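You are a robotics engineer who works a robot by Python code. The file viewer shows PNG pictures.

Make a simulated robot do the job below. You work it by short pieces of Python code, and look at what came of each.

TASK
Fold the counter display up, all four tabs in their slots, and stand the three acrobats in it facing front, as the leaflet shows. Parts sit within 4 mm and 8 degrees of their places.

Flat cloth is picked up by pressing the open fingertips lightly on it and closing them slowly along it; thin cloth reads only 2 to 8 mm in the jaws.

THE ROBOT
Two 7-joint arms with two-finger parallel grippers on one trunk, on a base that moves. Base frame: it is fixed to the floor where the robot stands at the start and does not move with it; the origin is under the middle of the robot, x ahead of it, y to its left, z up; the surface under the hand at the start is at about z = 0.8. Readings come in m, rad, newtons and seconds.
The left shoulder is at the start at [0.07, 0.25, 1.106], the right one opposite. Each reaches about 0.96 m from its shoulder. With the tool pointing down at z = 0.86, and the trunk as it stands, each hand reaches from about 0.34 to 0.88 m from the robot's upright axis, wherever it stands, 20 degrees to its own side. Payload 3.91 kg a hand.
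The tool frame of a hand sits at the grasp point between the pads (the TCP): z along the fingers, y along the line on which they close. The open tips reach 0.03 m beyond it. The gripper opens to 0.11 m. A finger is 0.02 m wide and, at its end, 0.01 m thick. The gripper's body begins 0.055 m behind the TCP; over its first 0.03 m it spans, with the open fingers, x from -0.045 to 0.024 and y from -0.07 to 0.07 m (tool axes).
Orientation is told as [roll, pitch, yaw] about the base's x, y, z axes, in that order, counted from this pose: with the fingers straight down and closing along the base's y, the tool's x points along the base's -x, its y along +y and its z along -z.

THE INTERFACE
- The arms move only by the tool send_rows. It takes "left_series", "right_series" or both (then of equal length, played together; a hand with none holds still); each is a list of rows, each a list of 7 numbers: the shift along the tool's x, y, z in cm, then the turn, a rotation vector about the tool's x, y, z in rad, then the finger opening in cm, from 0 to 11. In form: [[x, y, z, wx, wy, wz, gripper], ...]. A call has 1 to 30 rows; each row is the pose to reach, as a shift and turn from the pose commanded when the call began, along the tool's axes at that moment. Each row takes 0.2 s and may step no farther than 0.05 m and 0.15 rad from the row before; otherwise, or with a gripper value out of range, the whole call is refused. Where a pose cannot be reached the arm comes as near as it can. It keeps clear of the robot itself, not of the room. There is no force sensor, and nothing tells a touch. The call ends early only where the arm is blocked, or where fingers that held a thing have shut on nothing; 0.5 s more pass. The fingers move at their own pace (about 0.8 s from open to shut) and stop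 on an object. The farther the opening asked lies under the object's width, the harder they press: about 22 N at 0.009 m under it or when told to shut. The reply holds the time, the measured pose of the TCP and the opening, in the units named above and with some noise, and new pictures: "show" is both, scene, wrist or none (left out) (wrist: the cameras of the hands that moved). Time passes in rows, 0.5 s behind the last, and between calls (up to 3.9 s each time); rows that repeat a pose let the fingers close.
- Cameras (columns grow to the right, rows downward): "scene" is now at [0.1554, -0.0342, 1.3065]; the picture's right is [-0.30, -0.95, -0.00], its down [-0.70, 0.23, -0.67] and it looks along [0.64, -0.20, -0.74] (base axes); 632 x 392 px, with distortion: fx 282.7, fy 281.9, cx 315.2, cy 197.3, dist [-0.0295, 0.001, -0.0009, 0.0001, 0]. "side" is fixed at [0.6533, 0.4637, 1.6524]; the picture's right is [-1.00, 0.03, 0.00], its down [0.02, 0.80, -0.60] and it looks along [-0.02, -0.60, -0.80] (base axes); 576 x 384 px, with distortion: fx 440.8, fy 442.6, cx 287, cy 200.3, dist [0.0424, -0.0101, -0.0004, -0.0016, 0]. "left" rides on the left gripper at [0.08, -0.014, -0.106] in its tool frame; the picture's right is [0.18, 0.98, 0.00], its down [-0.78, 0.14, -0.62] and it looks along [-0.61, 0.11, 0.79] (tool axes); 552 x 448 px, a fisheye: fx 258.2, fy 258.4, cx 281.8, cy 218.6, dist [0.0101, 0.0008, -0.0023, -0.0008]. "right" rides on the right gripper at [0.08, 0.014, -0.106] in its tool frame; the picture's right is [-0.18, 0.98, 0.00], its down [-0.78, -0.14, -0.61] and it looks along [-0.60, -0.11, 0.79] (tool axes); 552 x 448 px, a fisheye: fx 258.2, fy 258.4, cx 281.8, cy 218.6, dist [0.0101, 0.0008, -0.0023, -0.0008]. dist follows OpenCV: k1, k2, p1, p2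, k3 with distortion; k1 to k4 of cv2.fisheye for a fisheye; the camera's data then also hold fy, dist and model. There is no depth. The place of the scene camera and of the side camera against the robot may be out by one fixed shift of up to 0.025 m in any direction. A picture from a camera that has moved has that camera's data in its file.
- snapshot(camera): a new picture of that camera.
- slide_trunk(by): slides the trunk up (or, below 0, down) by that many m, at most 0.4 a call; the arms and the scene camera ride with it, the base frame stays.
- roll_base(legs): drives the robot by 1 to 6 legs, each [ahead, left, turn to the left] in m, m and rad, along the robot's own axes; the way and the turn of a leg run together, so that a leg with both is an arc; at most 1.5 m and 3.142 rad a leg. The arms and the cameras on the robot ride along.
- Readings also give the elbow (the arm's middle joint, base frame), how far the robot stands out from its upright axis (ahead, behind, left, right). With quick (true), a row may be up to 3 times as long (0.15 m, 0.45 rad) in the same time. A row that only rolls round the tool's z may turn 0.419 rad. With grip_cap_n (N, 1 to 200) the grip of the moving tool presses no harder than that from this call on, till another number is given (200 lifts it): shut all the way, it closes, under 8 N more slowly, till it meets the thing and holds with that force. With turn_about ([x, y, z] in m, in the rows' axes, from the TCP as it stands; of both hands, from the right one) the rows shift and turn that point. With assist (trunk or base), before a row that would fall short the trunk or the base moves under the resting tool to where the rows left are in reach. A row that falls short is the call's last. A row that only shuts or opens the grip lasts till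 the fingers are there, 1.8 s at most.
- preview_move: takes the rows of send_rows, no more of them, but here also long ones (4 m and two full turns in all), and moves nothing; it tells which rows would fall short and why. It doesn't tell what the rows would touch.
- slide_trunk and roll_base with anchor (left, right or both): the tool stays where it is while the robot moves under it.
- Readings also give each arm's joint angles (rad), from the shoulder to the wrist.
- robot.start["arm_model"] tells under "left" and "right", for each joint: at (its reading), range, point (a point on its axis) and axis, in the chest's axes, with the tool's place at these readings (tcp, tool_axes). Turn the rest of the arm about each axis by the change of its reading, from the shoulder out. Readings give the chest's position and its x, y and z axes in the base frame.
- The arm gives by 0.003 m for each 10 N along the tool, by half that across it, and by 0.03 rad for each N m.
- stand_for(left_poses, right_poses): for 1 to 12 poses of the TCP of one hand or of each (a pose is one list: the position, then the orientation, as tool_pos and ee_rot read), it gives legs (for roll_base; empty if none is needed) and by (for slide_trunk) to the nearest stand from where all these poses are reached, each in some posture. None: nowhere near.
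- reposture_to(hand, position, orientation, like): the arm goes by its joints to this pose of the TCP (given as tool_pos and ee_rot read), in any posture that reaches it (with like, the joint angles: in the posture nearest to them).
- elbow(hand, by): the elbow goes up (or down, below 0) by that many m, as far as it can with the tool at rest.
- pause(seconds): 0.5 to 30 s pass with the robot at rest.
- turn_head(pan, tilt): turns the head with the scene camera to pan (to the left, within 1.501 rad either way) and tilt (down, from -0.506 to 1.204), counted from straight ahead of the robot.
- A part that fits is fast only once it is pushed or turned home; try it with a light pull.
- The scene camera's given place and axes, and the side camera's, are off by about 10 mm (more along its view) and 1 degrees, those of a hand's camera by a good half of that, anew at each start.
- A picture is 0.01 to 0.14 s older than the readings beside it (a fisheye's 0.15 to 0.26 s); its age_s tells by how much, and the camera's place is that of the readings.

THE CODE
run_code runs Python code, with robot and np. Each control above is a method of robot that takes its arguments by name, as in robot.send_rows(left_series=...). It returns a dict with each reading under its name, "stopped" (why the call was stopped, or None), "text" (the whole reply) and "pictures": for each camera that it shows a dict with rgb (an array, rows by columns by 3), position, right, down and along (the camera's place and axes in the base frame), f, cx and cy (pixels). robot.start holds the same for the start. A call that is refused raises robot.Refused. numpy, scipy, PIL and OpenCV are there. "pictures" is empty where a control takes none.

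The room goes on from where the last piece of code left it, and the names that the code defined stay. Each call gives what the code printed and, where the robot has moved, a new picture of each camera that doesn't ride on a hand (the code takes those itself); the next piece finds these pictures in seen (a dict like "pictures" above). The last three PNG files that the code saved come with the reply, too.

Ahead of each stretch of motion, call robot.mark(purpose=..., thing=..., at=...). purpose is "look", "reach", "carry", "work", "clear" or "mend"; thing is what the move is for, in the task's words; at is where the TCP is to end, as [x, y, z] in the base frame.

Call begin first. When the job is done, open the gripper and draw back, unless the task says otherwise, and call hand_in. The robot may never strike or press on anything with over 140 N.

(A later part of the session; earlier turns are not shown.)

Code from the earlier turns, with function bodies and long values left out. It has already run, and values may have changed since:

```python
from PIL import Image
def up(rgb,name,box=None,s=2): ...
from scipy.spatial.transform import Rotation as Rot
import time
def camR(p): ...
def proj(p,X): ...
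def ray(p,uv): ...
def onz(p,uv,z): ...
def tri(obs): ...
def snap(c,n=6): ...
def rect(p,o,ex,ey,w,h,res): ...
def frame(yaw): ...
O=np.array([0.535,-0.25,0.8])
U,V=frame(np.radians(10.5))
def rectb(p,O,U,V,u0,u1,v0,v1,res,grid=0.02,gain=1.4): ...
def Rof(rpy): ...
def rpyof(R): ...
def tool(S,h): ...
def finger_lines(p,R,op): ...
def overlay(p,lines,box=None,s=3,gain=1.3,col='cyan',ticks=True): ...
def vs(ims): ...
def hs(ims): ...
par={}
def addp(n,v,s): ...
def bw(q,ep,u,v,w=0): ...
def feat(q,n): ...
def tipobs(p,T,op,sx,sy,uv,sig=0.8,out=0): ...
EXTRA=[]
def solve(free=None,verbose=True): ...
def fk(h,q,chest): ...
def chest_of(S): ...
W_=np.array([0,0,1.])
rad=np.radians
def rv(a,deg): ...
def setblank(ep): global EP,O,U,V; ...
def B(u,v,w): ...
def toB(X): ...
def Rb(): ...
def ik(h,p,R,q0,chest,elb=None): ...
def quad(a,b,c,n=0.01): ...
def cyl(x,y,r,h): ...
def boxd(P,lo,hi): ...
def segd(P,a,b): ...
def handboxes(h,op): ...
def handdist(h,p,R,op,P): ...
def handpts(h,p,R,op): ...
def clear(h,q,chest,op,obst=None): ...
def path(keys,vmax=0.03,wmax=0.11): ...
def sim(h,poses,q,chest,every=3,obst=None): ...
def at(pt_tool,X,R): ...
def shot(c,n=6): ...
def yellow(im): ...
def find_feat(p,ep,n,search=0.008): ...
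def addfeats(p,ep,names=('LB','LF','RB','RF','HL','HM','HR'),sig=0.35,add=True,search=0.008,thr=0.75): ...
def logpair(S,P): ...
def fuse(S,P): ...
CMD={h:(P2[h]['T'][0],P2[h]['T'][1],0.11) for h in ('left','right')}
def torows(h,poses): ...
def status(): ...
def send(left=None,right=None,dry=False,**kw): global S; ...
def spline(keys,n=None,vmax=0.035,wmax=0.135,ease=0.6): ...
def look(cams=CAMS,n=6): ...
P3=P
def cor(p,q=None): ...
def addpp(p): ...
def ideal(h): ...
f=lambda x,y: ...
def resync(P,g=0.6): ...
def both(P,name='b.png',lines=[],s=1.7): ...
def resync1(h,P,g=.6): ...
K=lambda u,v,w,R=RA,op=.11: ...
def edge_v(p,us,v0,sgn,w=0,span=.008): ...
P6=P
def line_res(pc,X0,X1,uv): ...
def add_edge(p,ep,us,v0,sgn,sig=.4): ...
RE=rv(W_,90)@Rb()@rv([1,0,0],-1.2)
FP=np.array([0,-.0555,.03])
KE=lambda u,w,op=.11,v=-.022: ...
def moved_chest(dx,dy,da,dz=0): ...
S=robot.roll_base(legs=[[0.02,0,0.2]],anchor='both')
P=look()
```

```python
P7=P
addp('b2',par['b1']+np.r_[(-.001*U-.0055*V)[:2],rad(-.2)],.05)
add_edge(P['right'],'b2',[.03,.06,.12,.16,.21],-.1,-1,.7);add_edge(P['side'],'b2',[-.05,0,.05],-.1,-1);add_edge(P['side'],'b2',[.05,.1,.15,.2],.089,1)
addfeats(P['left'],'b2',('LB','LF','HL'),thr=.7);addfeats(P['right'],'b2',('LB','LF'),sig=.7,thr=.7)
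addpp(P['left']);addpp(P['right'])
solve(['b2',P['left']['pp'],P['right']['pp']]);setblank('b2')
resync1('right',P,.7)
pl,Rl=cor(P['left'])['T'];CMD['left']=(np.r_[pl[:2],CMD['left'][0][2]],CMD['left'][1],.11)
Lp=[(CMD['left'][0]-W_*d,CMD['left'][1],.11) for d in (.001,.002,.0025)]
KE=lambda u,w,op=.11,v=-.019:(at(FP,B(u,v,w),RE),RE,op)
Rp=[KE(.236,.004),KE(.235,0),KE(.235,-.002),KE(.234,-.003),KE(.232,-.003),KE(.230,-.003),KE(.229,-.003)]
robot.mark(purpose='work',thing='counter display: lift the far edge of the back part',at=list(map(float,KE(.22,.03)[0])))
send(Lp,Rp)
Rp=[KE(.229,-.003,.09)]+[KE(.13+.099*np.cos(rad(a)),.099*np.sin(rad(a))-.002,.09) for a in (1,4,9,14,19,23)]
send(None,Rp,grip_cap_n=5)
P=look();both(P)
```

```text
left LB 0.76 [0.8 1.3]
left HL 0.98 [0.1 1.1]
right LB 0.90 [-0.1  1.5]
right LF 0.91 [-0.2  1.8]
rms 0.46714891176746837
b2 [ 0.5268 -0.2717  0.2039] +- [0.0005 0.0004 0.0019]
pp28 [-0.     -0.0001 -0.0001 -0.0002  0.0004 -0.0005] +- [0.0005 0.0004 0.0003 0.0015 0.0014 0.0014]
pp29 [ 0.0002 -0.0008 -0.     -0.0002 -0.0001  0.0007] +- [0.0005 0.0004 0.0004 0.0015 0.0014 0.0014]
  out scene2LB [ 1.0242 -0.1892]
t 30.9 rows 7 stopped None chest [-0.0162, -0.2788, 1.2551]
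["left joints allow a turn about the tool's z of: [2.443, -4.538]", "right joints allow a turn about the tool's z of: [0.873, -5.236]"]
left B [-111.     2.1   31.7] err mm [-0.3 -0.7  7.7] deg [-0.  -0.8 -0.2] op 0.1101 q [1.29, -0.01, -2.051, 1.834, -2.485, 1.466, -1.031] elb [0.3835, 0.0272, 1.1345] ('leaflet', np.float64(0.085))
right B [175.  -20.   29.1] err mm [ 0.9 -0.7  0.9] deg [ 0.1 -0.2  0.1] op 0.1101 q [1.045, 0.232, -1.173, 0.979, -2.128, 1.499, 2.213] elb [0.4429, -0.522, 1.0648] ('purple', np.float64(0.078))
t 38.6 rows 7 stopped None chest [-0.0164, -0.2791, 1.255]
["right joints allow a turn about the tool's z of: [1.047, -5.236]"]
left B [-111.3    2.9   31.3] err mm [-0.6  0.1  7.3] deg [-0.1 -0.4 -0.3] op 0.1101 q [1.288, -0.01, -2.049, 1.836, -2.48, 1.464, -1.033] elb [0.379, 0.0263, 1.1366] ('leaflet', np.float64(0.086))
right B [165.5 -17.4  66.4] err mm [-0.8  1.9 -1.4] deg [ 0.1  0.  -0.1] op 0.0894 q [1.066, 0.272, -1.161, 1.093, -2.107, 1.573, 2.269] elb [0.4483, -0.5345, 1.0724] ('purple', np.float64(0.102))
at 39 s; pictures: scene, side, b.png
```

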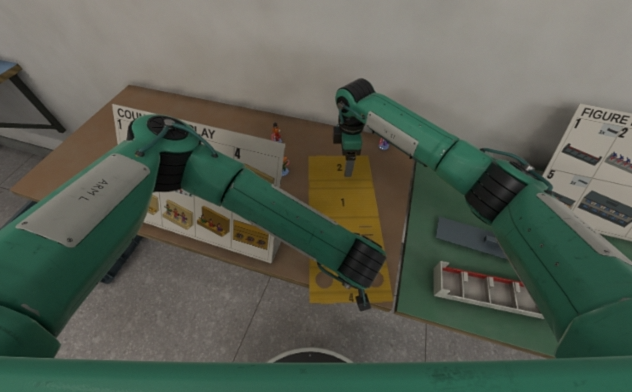

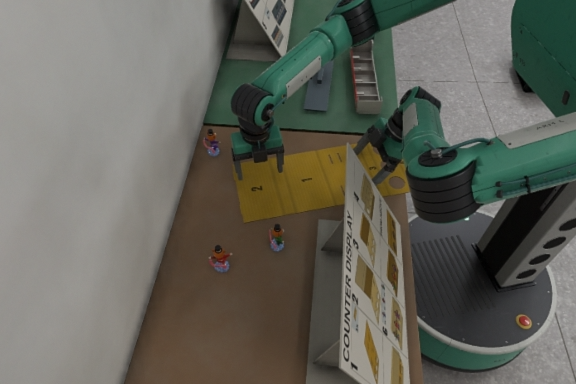

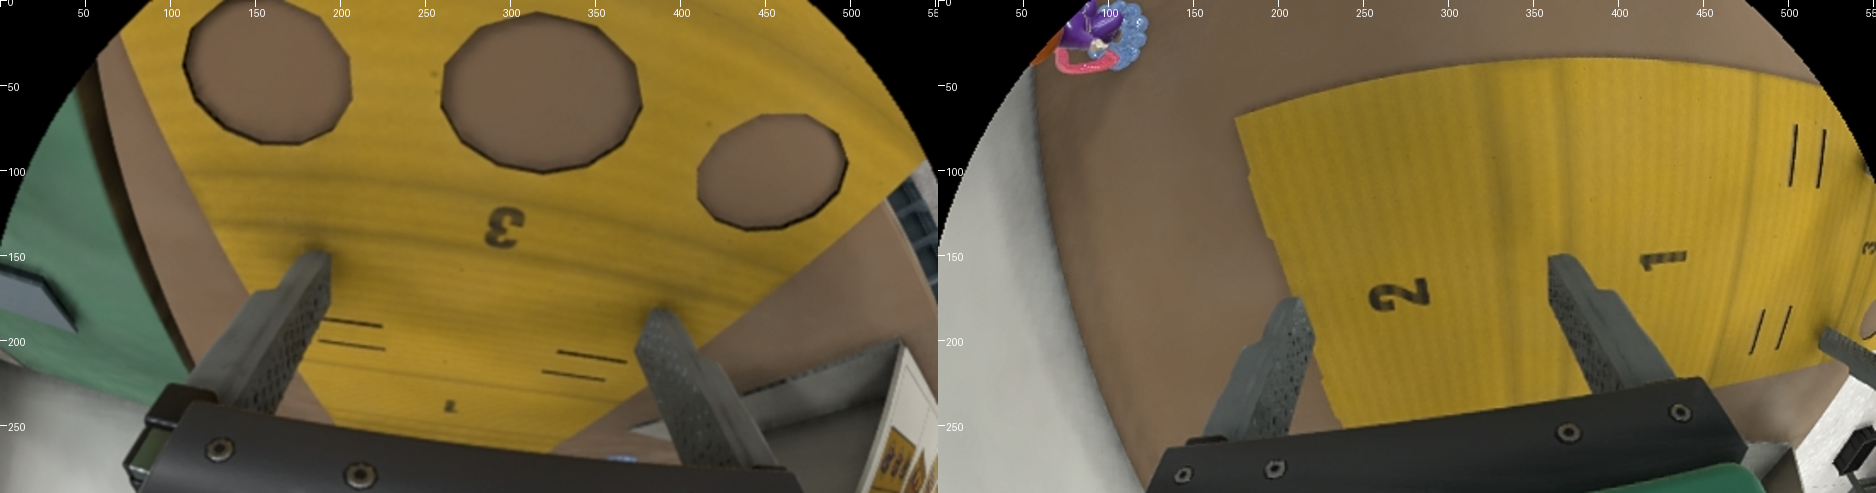

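```python
P8=P
print(Rot.from_matrix(RE@P['right']['T'][1].T).as_rotvec())
robot.mark(purpose='mend',thing='counter display: lift the far edge of the back part',at=list(map(float,KE(.226,-.004)[0])))
Rp=[KE(.227,.03),KE(.233,.02),KE(.234,.009),KE(.234,.002),KE(.234,-.002),KE(.233,-.004),KE(.231,-.004),KE(.229,-.004),KE(.227,-.004),KE(.2255,-.004)]
t0=time.time();send(None,Rp,grip_cap_n=200);print(time.time()-t0)
P=look();P9=P
hs([overlay(cor(Q['right']),[],(160,130,260,240),8) for Q in (P8,P9)]).save('a.png')
hs([Image.fromarray(rectb(cor(Q['right']),O,U,V,0.08,0.25,-0.11,0.05,0.0003,grid=.01)) for Q in (P7,P8,P9)]).save('b.png')
```

```text
[-0.0022  0.0005  0.001 ]
t 40.9 rows 10 stopped None chest [-0.0164, -0.2791, 1.255]
["right joints allow a turn about the tool's z of: [0.873, -5.236]"]
left B [-111.1    2.8   31.3] err mm [-0.4  0.1  7.3] deg [-0.1 -0.4 -0.3] op 0.1101 q [1.288, -0.01, -2.049, 1.834, -2.48, 1.464, -1.033] elb [0.379, 0.0263, 1.1366] ('leaflet', np.float64(0.086))
right B [172.2 -17.1  29.1] err mm [1.5 2.1 1.9] deg [ 0.2 -0.3  0. ] op 0.1099 q [1.044, 0.236, -1.178, 0.991, -2.124, 1.499, 2.224] elb [0.4452, -0.5212, 1.0664] ('purple', np.float64(0.08))
4.166950941085815
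at 41 s; pictures: scene, side, a.png, b.png
```

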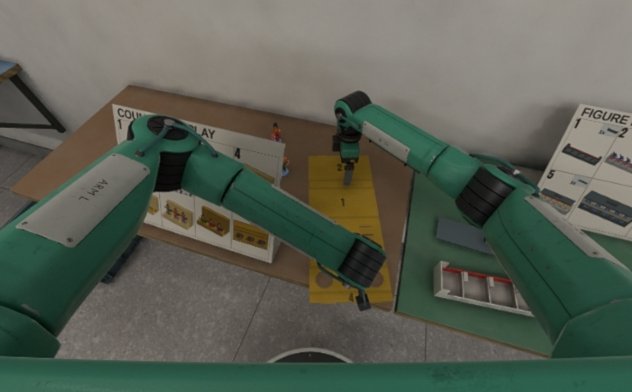

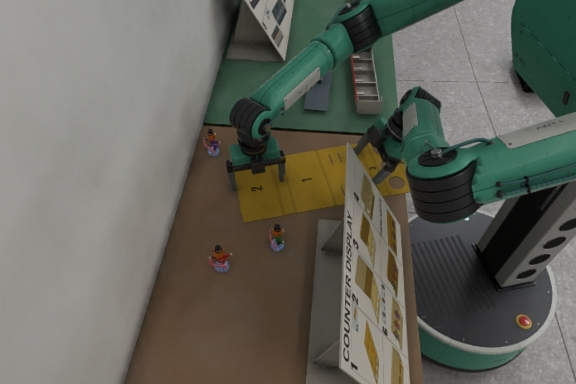

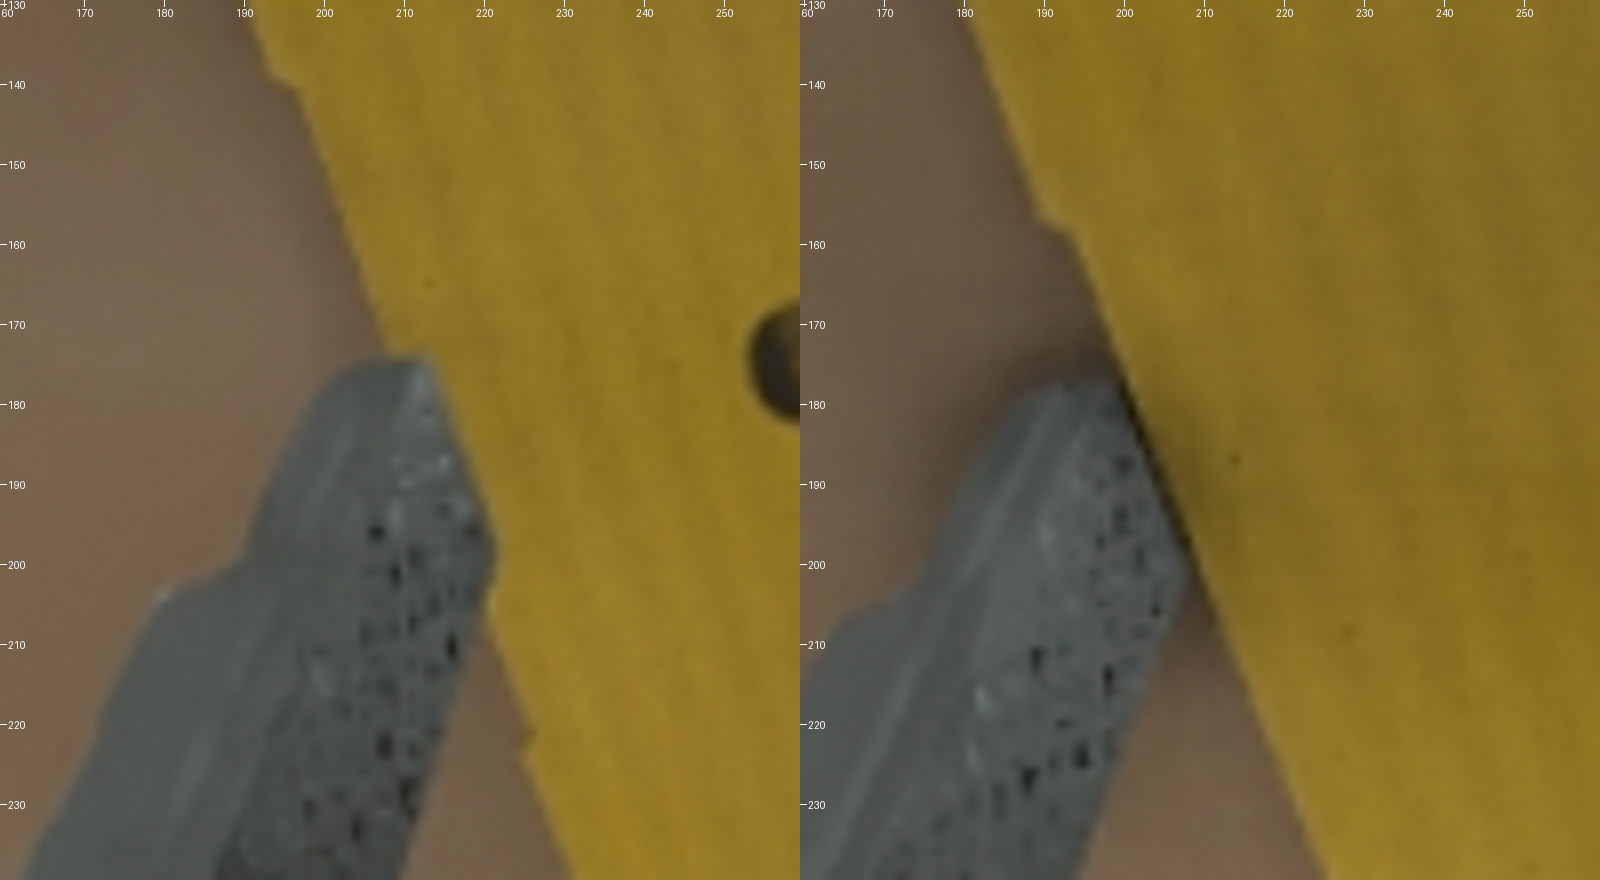

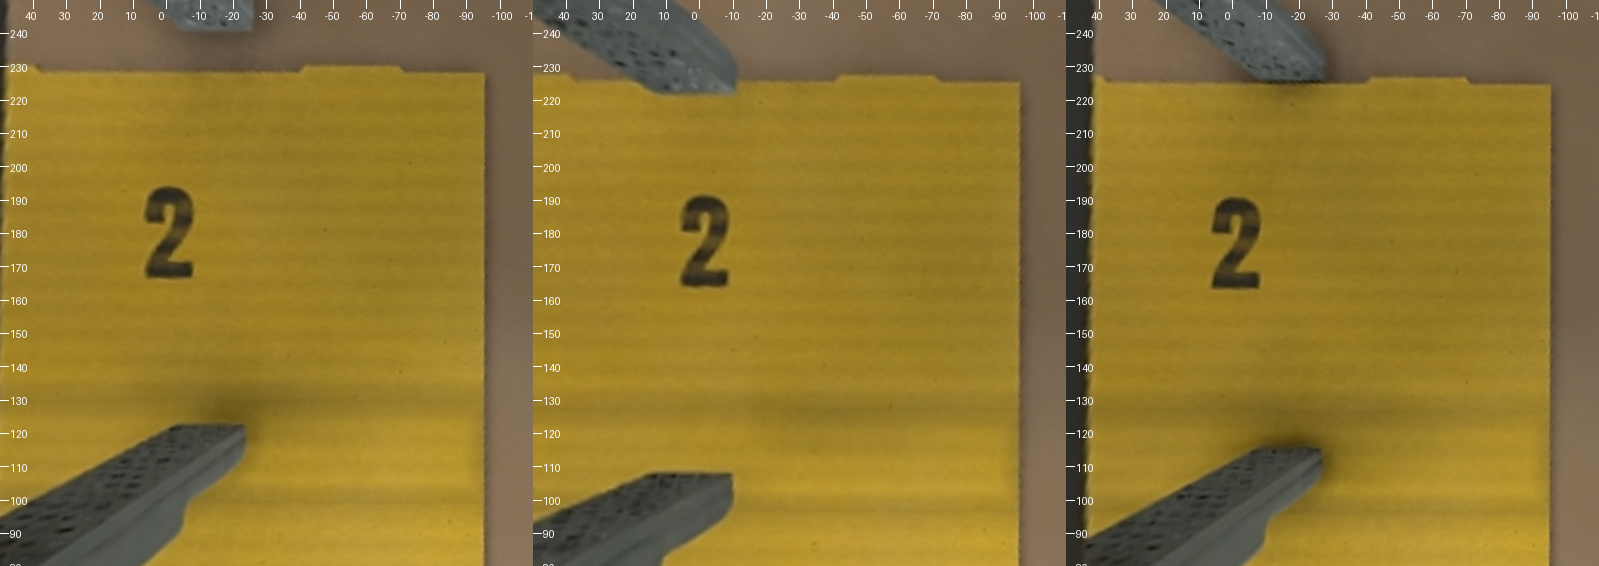

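```python
def prof(p,v0,v1,u0,u1):
    im=rect(cor(p),B(u0,v0,0),U,V,u1-u0,v1-v0,.0002);return u0+np.arange(im.shape[1])*.0002,yellow(im).mean(0)
def edge_u(p,v0,v1,u0=.215,u1=.24):
    u,y=prof(p,v0,v1,u0,u1);m=(y[:15].mean()+y[-15:].mean())/2;k=np.argmax(y<m);return round((u[k-1]+.0002*(y[k-1]-m)/(y[k-1]-y[k]))*1000,1)
def dip(p,v0,v1,u0,u1):
    u,y=prof(p,v0,v1,u0,u1);y=np.maximum(np.median(y)-y,0)**2;return round((u*y).sum()/y.sum()*1000,1)
for Q in (P7,P8,P9):
    print('side edge',edge_u(Q['side'],.075,.09),'slot',dip(Q['side'],-.07,-.04,-.042,-.018),'left slot',dip(Q['left'],.04,.07,-.042,-.018),'right edge',edge_u(Q['right'],-.09,-.075),'right slot',dip(Q['right'],.04,.07,-.042,-.018),'scene',edge_u(Q['scene'],.0,.03),toB(cor(Q['right'])['T'][0]))
Pn=look(['right']);print(np.abs(Pn['right']['rgb'].astype(int)-P9['right']['rgb']).mean(),edge_u(Pn['right'],-.09,-.075),Pn['right']['age_s'])
print(robot.snapshot(camera='right')['text'])
FLs=finger_lines(*P9['right']['T'],.111)
hs([overlay(cor(P9['side']),FLs,(210,150,290,210),10),overlay(cor(P9['right']),FLs,(160,150,240,220),10)]).save('a.png')
```

```text
side edge 228.2 slot -30.2 left slot -28.9 right edge 228.2 right slot -29.2 scene 228.8 [ 0.1828 -0.0193  0.0394]
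side edge 226.5 slot -32.1 left slot -29.4 right edge 225.3 right slot -32.2 scene 227.0 [ 0.1645 -0.0179  0.0664]
side edge 226.7 slot -32.0 left slot -29.3 right edge 224.7 right slot -32.4 scene 227.4 [ 0.1718 -0.0171  0.0298]
1.8176247627674258 224.7 0.206
taken
at 41 s; pictures: a.png
```

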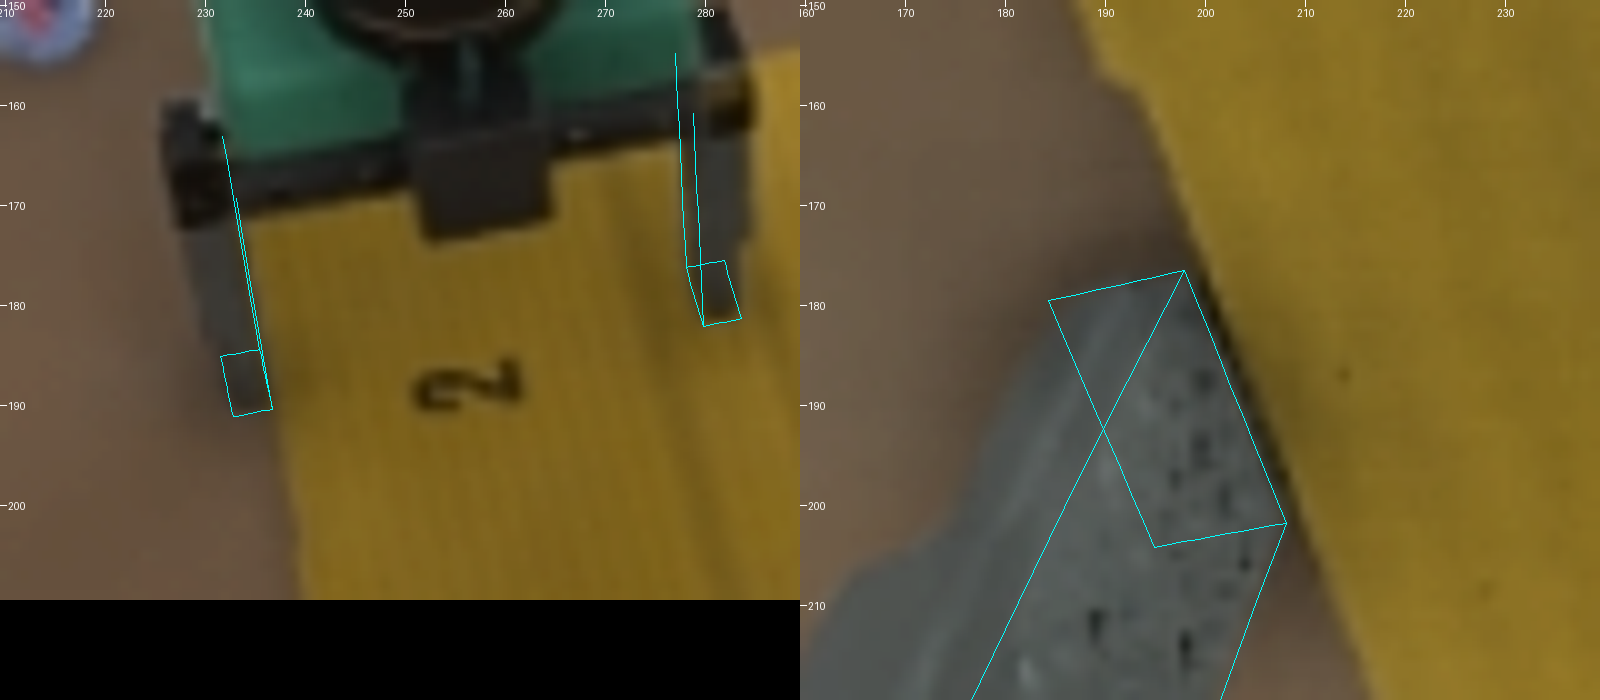

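```python
Rp=[KE(.224,-.004),KE(.2225,-.004),KE(.2215,-.0035),KE(.221,-.002),KE(.2205,0),KE(.2205,.002),KE(.2205,.003)]
send(None,Rp)
P=look();P10=P
hs([overlay(cor(Q['right']),[],(160,130,260,240),8) for Q in (P9,P10)]).save('a.png')
for Q in (P9,P10):
    print('side edge',edge_u(Q['side'],.075,.09),'slot',dip(Q['side'],-.07,-.04,-.042,-.018),'left slot',dip(Q['left'],.04,.07,-.042,-.018),'right edge',edge_u(Q['right'],-.09,-.075),'right slot',dip(Q['right'],.04,.07,-.042,-.018),'scene',edge_u(Q['scene'],.0,.03),toB(cor(Q['right'])['T'][0]))
hs([Image.fromarray(rectb(cor(Q['right']),O,U,V,-0.06,0.25,-0.11,0.05,0.0003,grid=.01)) for Q in (P9,P10)]).save('b.png')
```

```text
t 42.4 rows 7 stopped None chest [-0.015, -0.2785, 1.2551]
["right joints allow a turn about the tool's z of: [0.873, -5.236]"]
left B [-113.9    3.1   31.6] err mm [-3.2  0.3  7.6] deg [-0.  -0.2 -0.3] op 0.1101 q [1.288, -0.01, -2.047, 1.84, -2.477, 1.464, -1.033] elb [0.379, 0.0263, 1.1366] ('leaflet', np.float64(0.086))
right B [168.3 -20.5  35.5] err mm [ 2.7 -1.2  1.3] deg [ 0.  -0.9 -0.2] op 0.1099 q [1.04, 0.257, -1.176, 1.04, -2.129, 1.506, 2.25] elb [0.4445, -0.5317, 1.0652] ('purple', np.float64(0.087))
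side edge 226.7 slot -32.0 left slot -29.3 right edge 224.7 right slot -32.4 scene 227.4 [ 0.1718 -0.0171  0.0298]
side edge 223.9 slot -35.2 left slot -32.8 right edge 224.3 right slot -37.1 scene 229.4 [ 0.1673 -0.0198  0.0351]
at 42 s; pictures: scene, side, a.png, b.png
```

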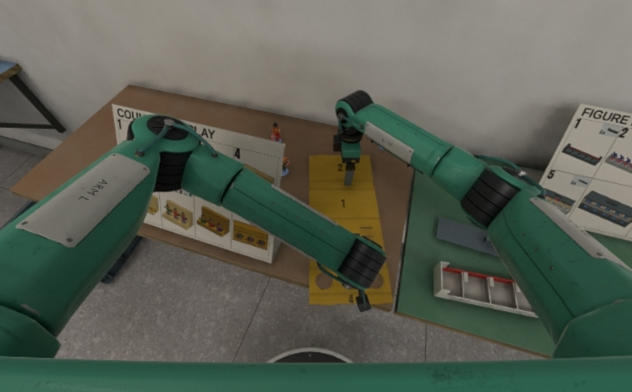

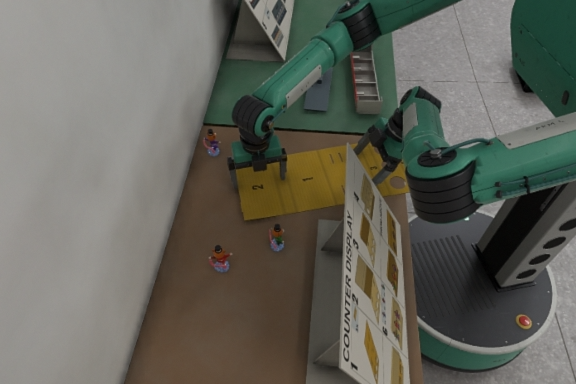

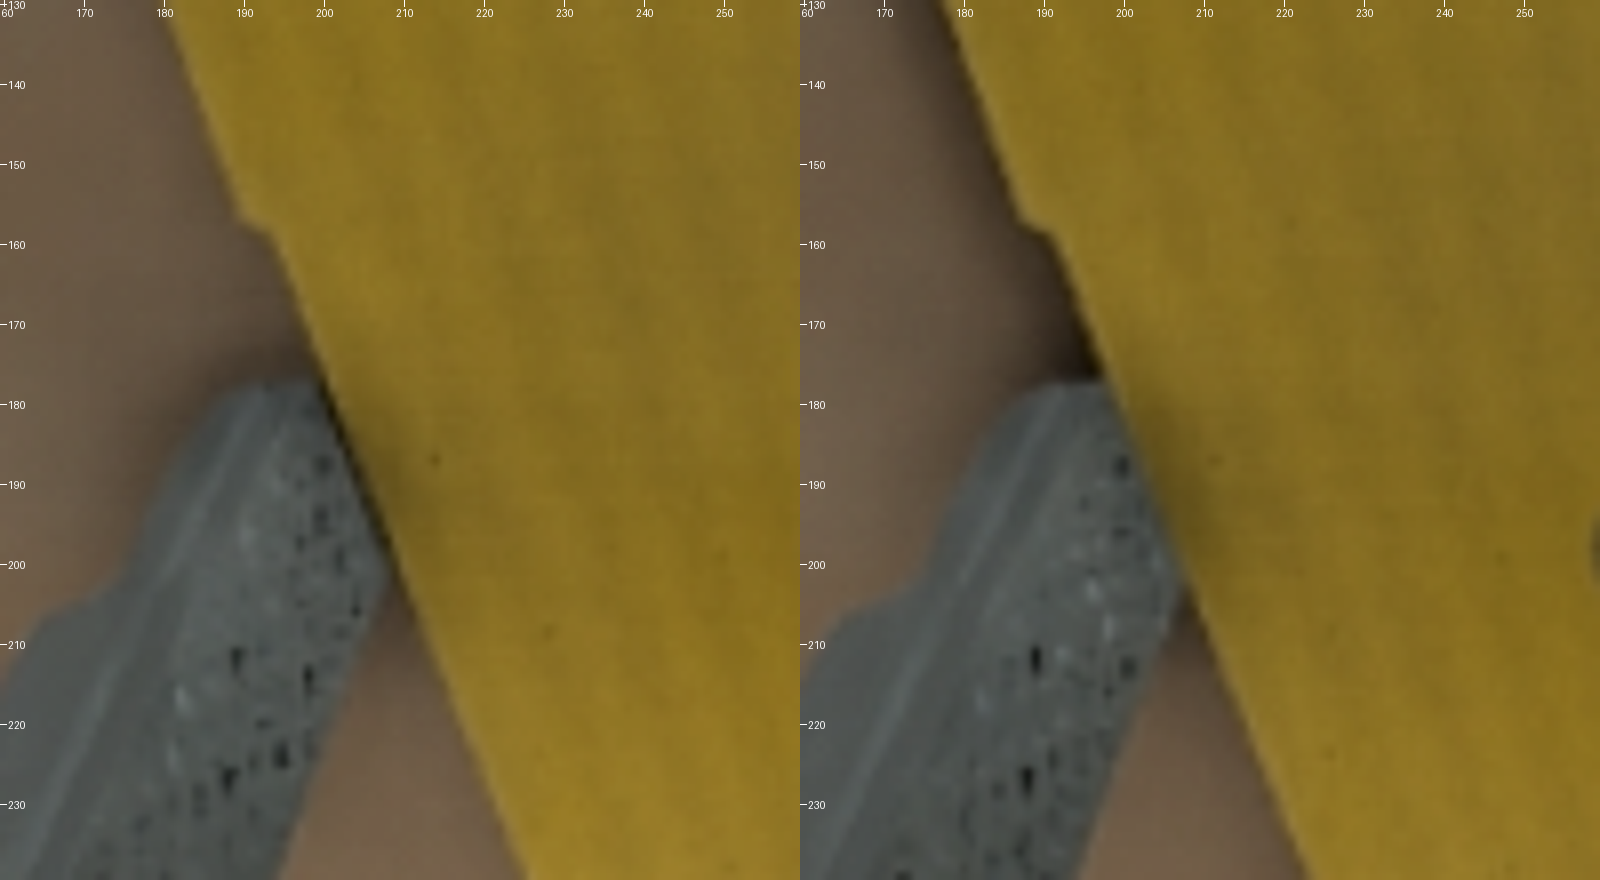

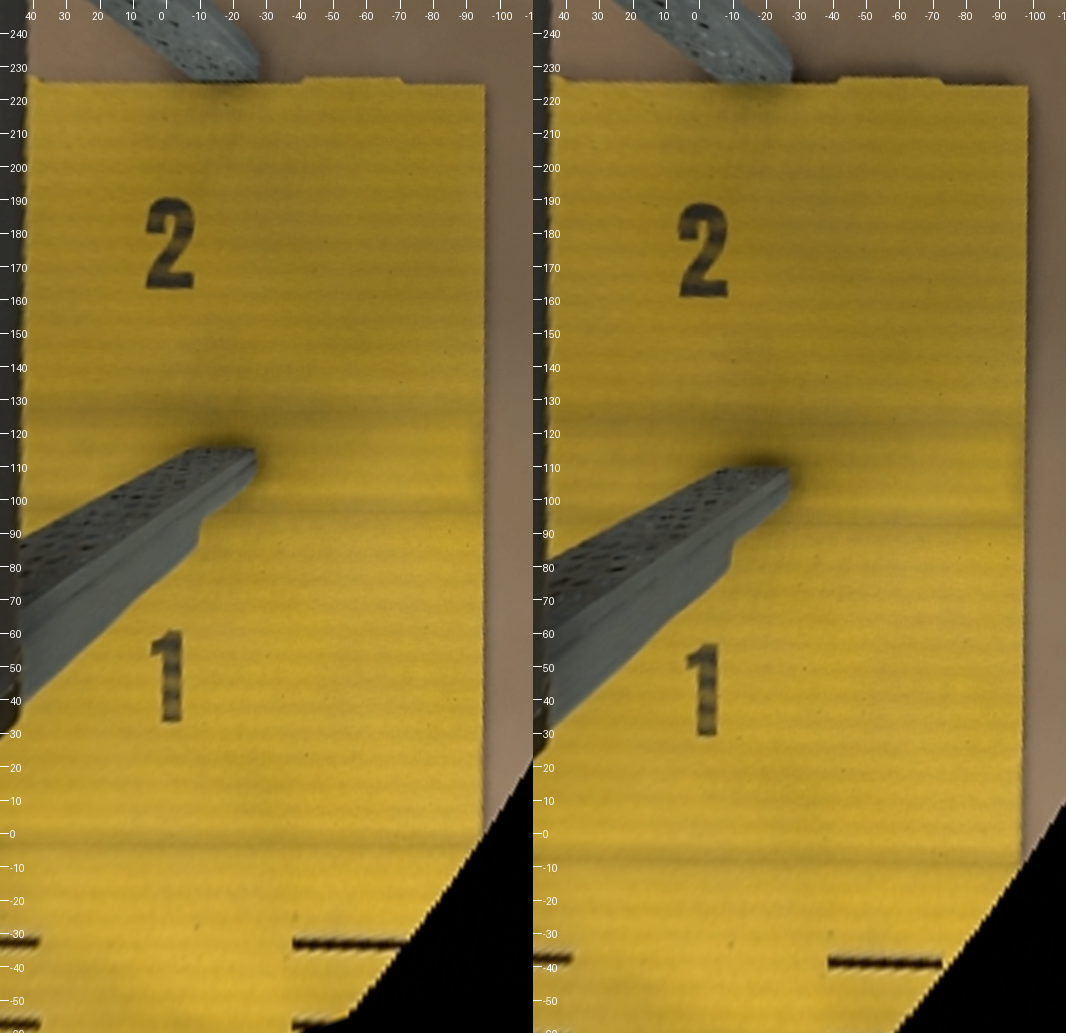

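```python
angs=[6,10,15,21,28,35,42,49,55,60]
Rp=[KE(.1245+r*np.cos(rad(a))+.001*np.sin(rad(a)),-.002+r*np.sin(rad(a))) for a,r in zip(angs,np.linspace(.096,.0945,len(angs)))]
robot.mark(purpose='work',thing='counter display: lift the far edge of the back part',at=list(map(float,Rp[-1][0])))
send(None,Rp)
P=look();P11=P;both(P)
overlay(cor(P['right']),[],(140,110,280,250),7).save('a.png')
```

```text
t 44.9 rows 10 stopped None chest [-0.0165, -0.2791, 1.2543]
["right joints allow a turn about the tool's z of: [0.873, -5.411]"]
left B [-113.     2.8   30.6] err mm [-2.3  0.   6.6] deg [-0.  -0.3 -0.4] op 0.1101 q [1.288, -0.01, -2.049, 1.836, -2.48, 1.463, -1.033] elb [0.379, 0.0263, 1.1366] ('leaflet', np.float64(0.086))
right B [115.2 -19.2 111. ] err mm [-2.6  0.   0. ] deg [ 0.2 -0.1 -0. ] op 0.1099 q [1.054, 0.375, -1.141, 1.375, -2.072, 1.684, 2.417] elb [0.4454, -0.5757, 1.0747] ('leaflet', np.float64(0.123))
at 45 s; pictures: scene, side, b.png, a.png
```

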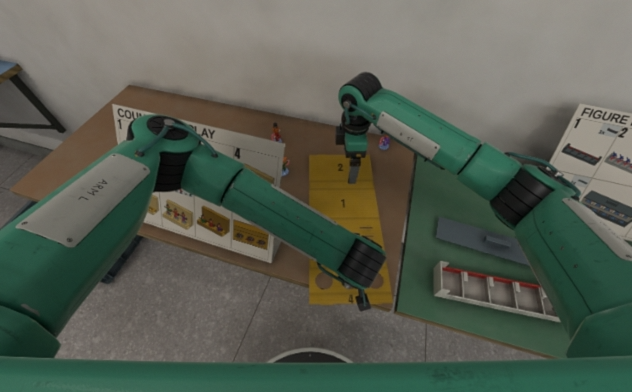

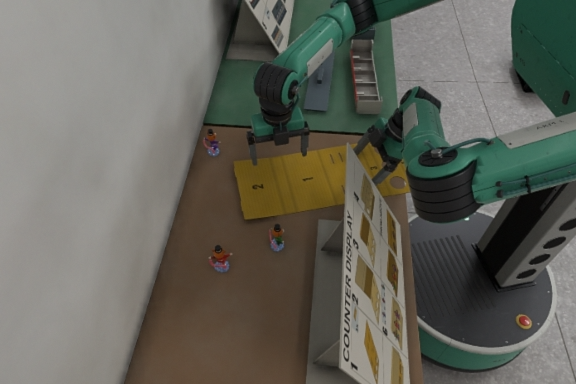

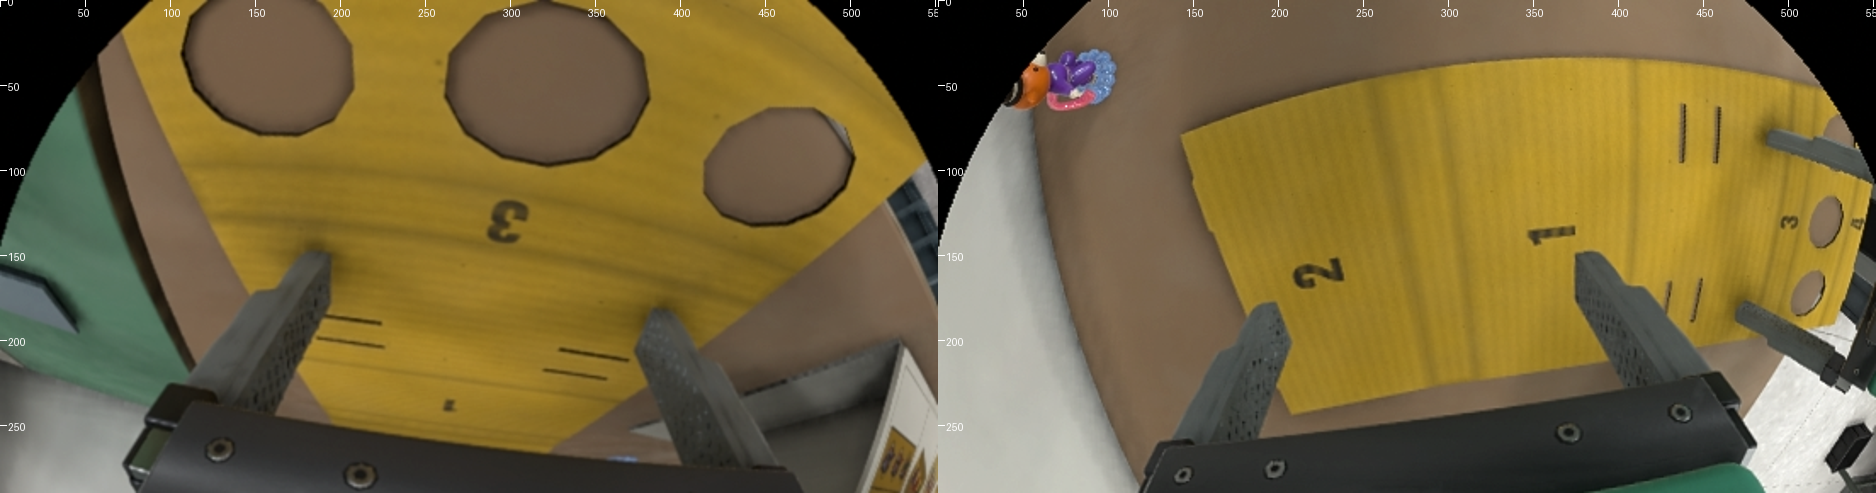

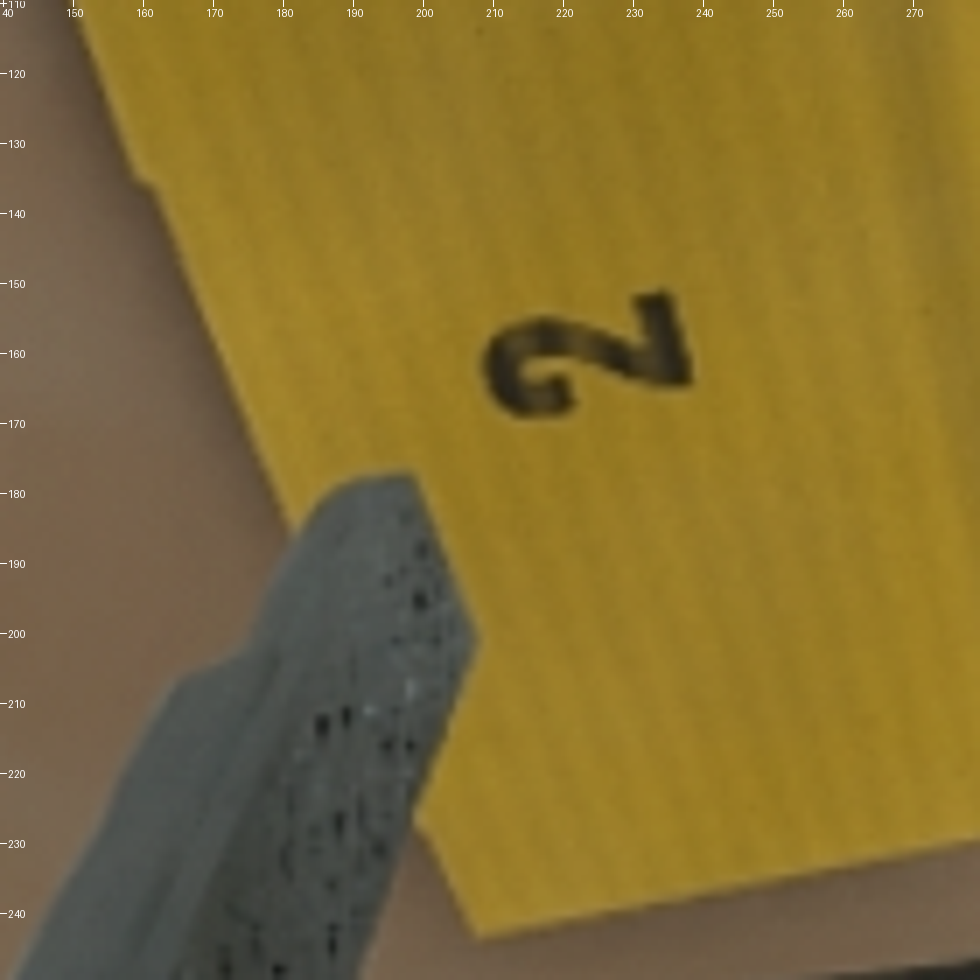

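```python
Q=P11
print('side edge',edge_u(Q['side'],.075,.09),'slot',dip(Q['side'],-.07,-.04,-.046,-.022),'left slot',dip(Q['left'],.04,.07,-.046,-.022),'right edge',edge_u(Q['right'],-.09,-.075),'right slot',dip(Q['right'],-.07,-.04,-.046,-.022),'scene',edge_u(Q['scene'],.0,.03))
print(edge_v(Q['right'],[-.05,0,.03,.06,.09,.12,.15,.18,.21],-.097,-1),edge_v(Q['right'],[0,.03,.06,.09,.12,.15,.18,.21],.1,1,span=.012))
print(edge_v(Q['side'],[0,.03,.06,.09,.12,.15,.18,.21],.092,1,span=.012))
hs([Image.fromarray(rectb(cor(Q[c]),O,U,V,-0.1,0.25,-0.11,0.12,0.0004,grid=.01)) for c in ('right','side','scene')]).save('b.png')
```

```text
side edge 223.0 slot -35.8 left slot -34.2 right edge 225.5 right slot -37.1 scene 231.0
[-95.9 -96.4 -96.9 -97.2 -97.4 -97.7 -98.2 -98.5 -98.8] [87.9 93.1 92.7 92.3 91.6 93.2 94.9 96.8]
[92.4 92.2 91.8 91.7 91.1 89.6 87.7 85.9]
at 45 s; pictures: b.png
```

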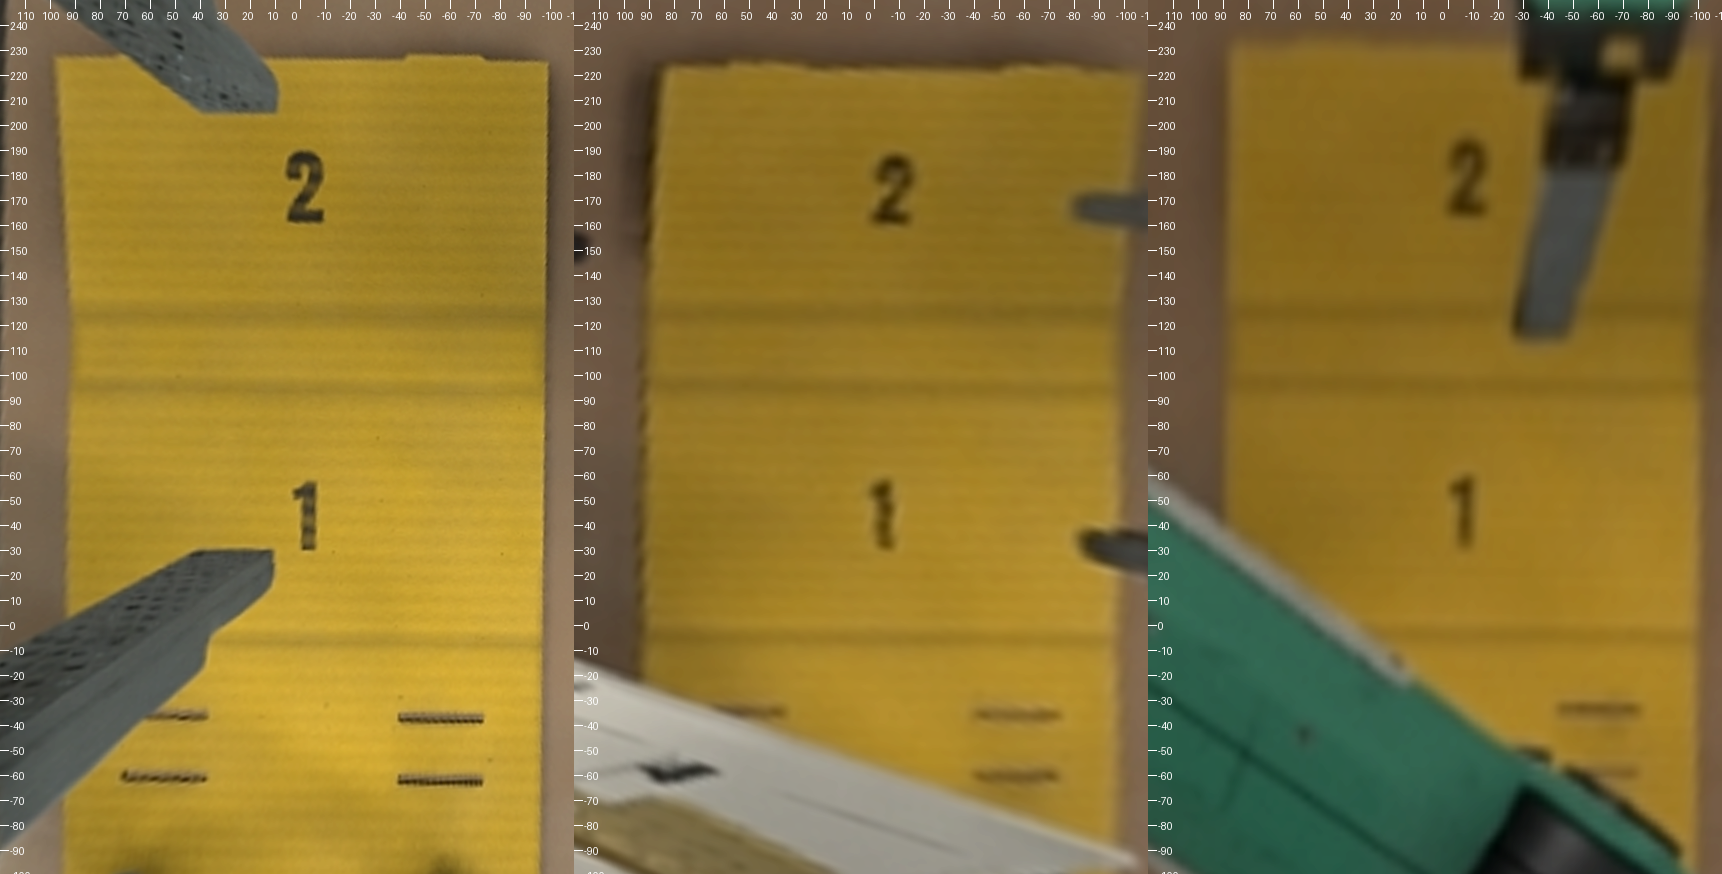

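```python
resync1('right',P,.4)
Rp=spline([CMD['right'],KE(.215,.05),KE(.231,.02)+(2,),KE(.231,-.001)+(2,)],vmax=.03)
Rp+=[KE(.227,-.001),KE(.223,-.001),KE(.2205,-.0005),KE(.2195,.002)]
angs=[9,14,20,27,34,41,48,53,56]
Rp+=[KE(.1235+r*np.cos(rad(a))+.001*np.sin(rad(a)),-.0085+.098*np.sin(rad(a))) for a,r in zip(angs,np.linspace(.096,.095,len(angs)))]
robot.mark(purpose='work',thing='counter display: lift the far edge of the back part',at=list(map(float,Rp[-1][0])))
send(None,Rp)
P=look();P12=P;both(P)
```

```text
t 49.4 rows 21 stopped None chest [-0.0165, -0.279, 1.2543]
["right joints allow a turn about the tool's z of: [1.047, -5.411]"]
left B [-113.1    2.8   30.6] err mm [-2.4  0.1  6.6] deg [-0.  -0.3 -0.5] op 0.1101 q [1.29, -0.01, -2.049, 1.836, -2.48, 1.463, -1.035] elb [0.379, 0.0263, 1.1366] ('leaflet', np.float64(0.086))
right B [122.2 -18.3 104.3] err mm [-0.4  0.9  0.4] deg [ 0.1 -0.2 -0.1] op 0.1099 q [1.059, 0.365, -1.152, 1.34, -2.073, 1.665, 2.4] elb [0.4428, -0.5735, 1.0757] ('purple', np.float64(0.121))
at 49 s; pictures: scene, side, b.png
```

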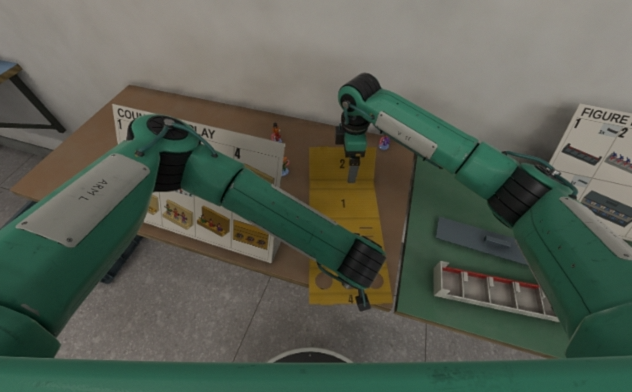

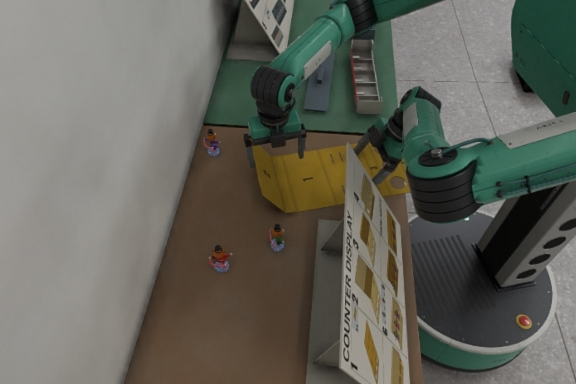

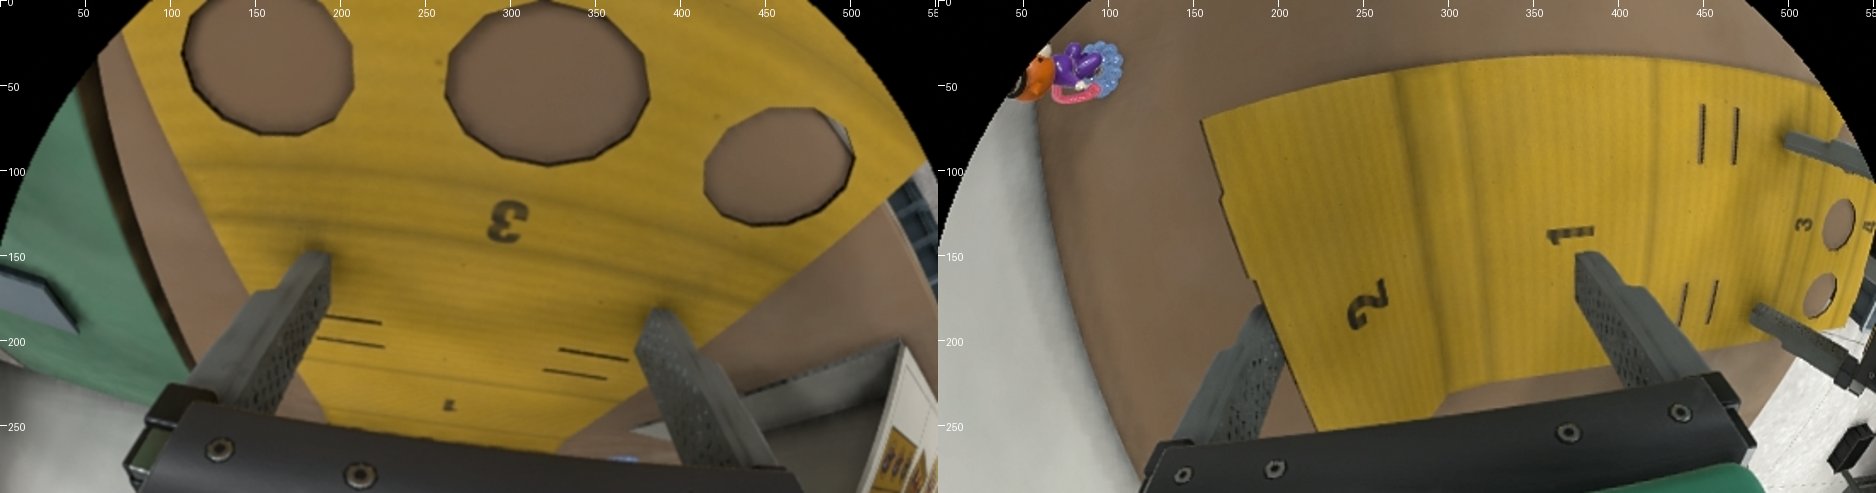

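```python
addp('b3',par['b2']+np.r_[(-.006*U-.002*V)[:2],rad(-.7)],.05);setblank('b3')
add_edge(P['right'],'b3',[-.07,-.04,0,.03,.06,.09],-.095,-1,.7);add_edge(P['right'],'b3',[.04,.06,.09],.095,1,.7);add_edge(P['side'],'b3',[-.05,0,.02],-.095,-1);add_edge(P['side'],'b3',[0,.05,.09],.095,1)
add_edge(P11['right'],'b3',[-.07,-.04,0,.03,.06,.09],-.095,-1,.7);add_edge(P11['right'],'b3',[.04,.06,.09],.095,1,.7)
addfeats(P['left'],'b3',('LB','LF','HL'),thr=.7);addfeats(P['right'],'b3',('RB','RF','LF'),sig=.5,thr=.7);addfeats(P11['right'],'b3',('RB','RF','LF','HM'),sig=.5,thr=.7);addfeats(P['side'],'b3',('RB','RF'),thr=.6)
for p in (P['left'],P['right'],P11['right']): addpp(p)
solve(['b3',P['left']['pp'],P['right']['pp'],P11['right']['pp']]);setblank('b3')
LB_=[.100,.029,.0995];LF_=[.0235,.062,.0222];UD=-.116;HW=.095
def chain(ang,back=True):
    p=np.array([0. if back else UD,-.0008]);pts=[p];s=1 if back else -1
    for a,l in zip(np.cumsum(ang),LB_ if back else LF_):
        p=p+l*np.array([s*np.cos(rad(a)),np.sin(rad(a))]);pts.append(p)
    return np.array(pts)
def model_lines(ab,af=(0,0,0)):
    pr=np.r_[chain(af,False)[::-1],chain(ab)]
    L=[[B(u,s*HW,w) for u,w in pr] for s in (1,-1)]+[[B(u,-HW,w),B(u,HW,w)] for u,w in pr]
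    for u in (-.0295,-.054):
        for s in (1,-1): L.append([B(u+a*.0018,s*.055+b*.017,0) for a,b in [(1,1),(1,-1),(-1,-1),(-1,1),(1,1)]])
    return L
ML=model_lines((0,0,55.5))
hs([overlay(cor(P['right']),ML,(130,20,552,270),2.5),overlay(cor(P['side']),ML,(230,120,370,230),5)]).save('a.png')
Image.fromarray(rectb(cor(P11['right']),O,U,V,-0.2,0.16,-0.11,0.11,0.0003,grid=.01)).save('b.png')
for Q in (P11,P3): print([dip(Q['right'],-.09,-.02,u-.008,u+.008) for u in (-.1395,-.116,0,.1,.129)])
print([dip(P12['left'],.02,.04,u-.008,u+.008) for u in (-.1395,-.116,0)],[dip(P3['left'],.06,.09,u-.008,u+.008) for u in (-.2015,-.1395,-.116,0)])
```

```text
left LB 0.78 [-0.1  0.3]
left HL 0.98 [0.4 0.1]
right RB 0.93 [-3.   0.1]
right RF 0.91 [-3.4 -0.2]
right LF 0.90 [-3.  -0.1]
right RB 0.94 [-1.1  0.5]
right RF 0.92 [-1.5  0.3]
right LF 0.89 [-1.4  0.5]
right HM 0.98 [-3.2  0.7]
side RB 0.72 [-0.   0.4]
side RF 0.61 [ 0.1 -2.7]
rms 0.5394076677458739
b3 [ 0.5207 -0.275   0.1925] +- [0.0004 0.0003 0.0018]
pp31 [-0.001  -0.0004 -0.     -0.     -0.0002 -0.0002] +- [0.0005 0.0004 0.0003 0.0015 0.0014 0.0014]
pp32 [ 0.0016  0.0003  0.      0.0011 -0.0013  0.0001] +- [0.0007 0.0004 0.0004 0.0016 0.0016 0.0013]
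pp33 [ 0.0004 -0.0003 -0.0001 -0.0001 -0.0011  0.0002] +- [0.0004 0.0004 0.0004 0.0014 0.0015 0.0013]
  out scene2LB [ 1.0242 -0.1892]
[np.float64(-141.6), np.float64(-116.3), np.float64(1.1), np.float64(101.3), np.float64(131.7)]
[np.float64(-146.3), np.float64(-110.1), np.float64(5.8), np.float64(105.5), np.float64(134.7)]
[np.float64(-139.3), np.float64(-116.2), np.float64(-1.3)] [np.float64(-195.4), np.float64(-145.8), np.float64(-109.9), np.float64(5.5)]
at 49 s; pictures: a.png, b.png
```

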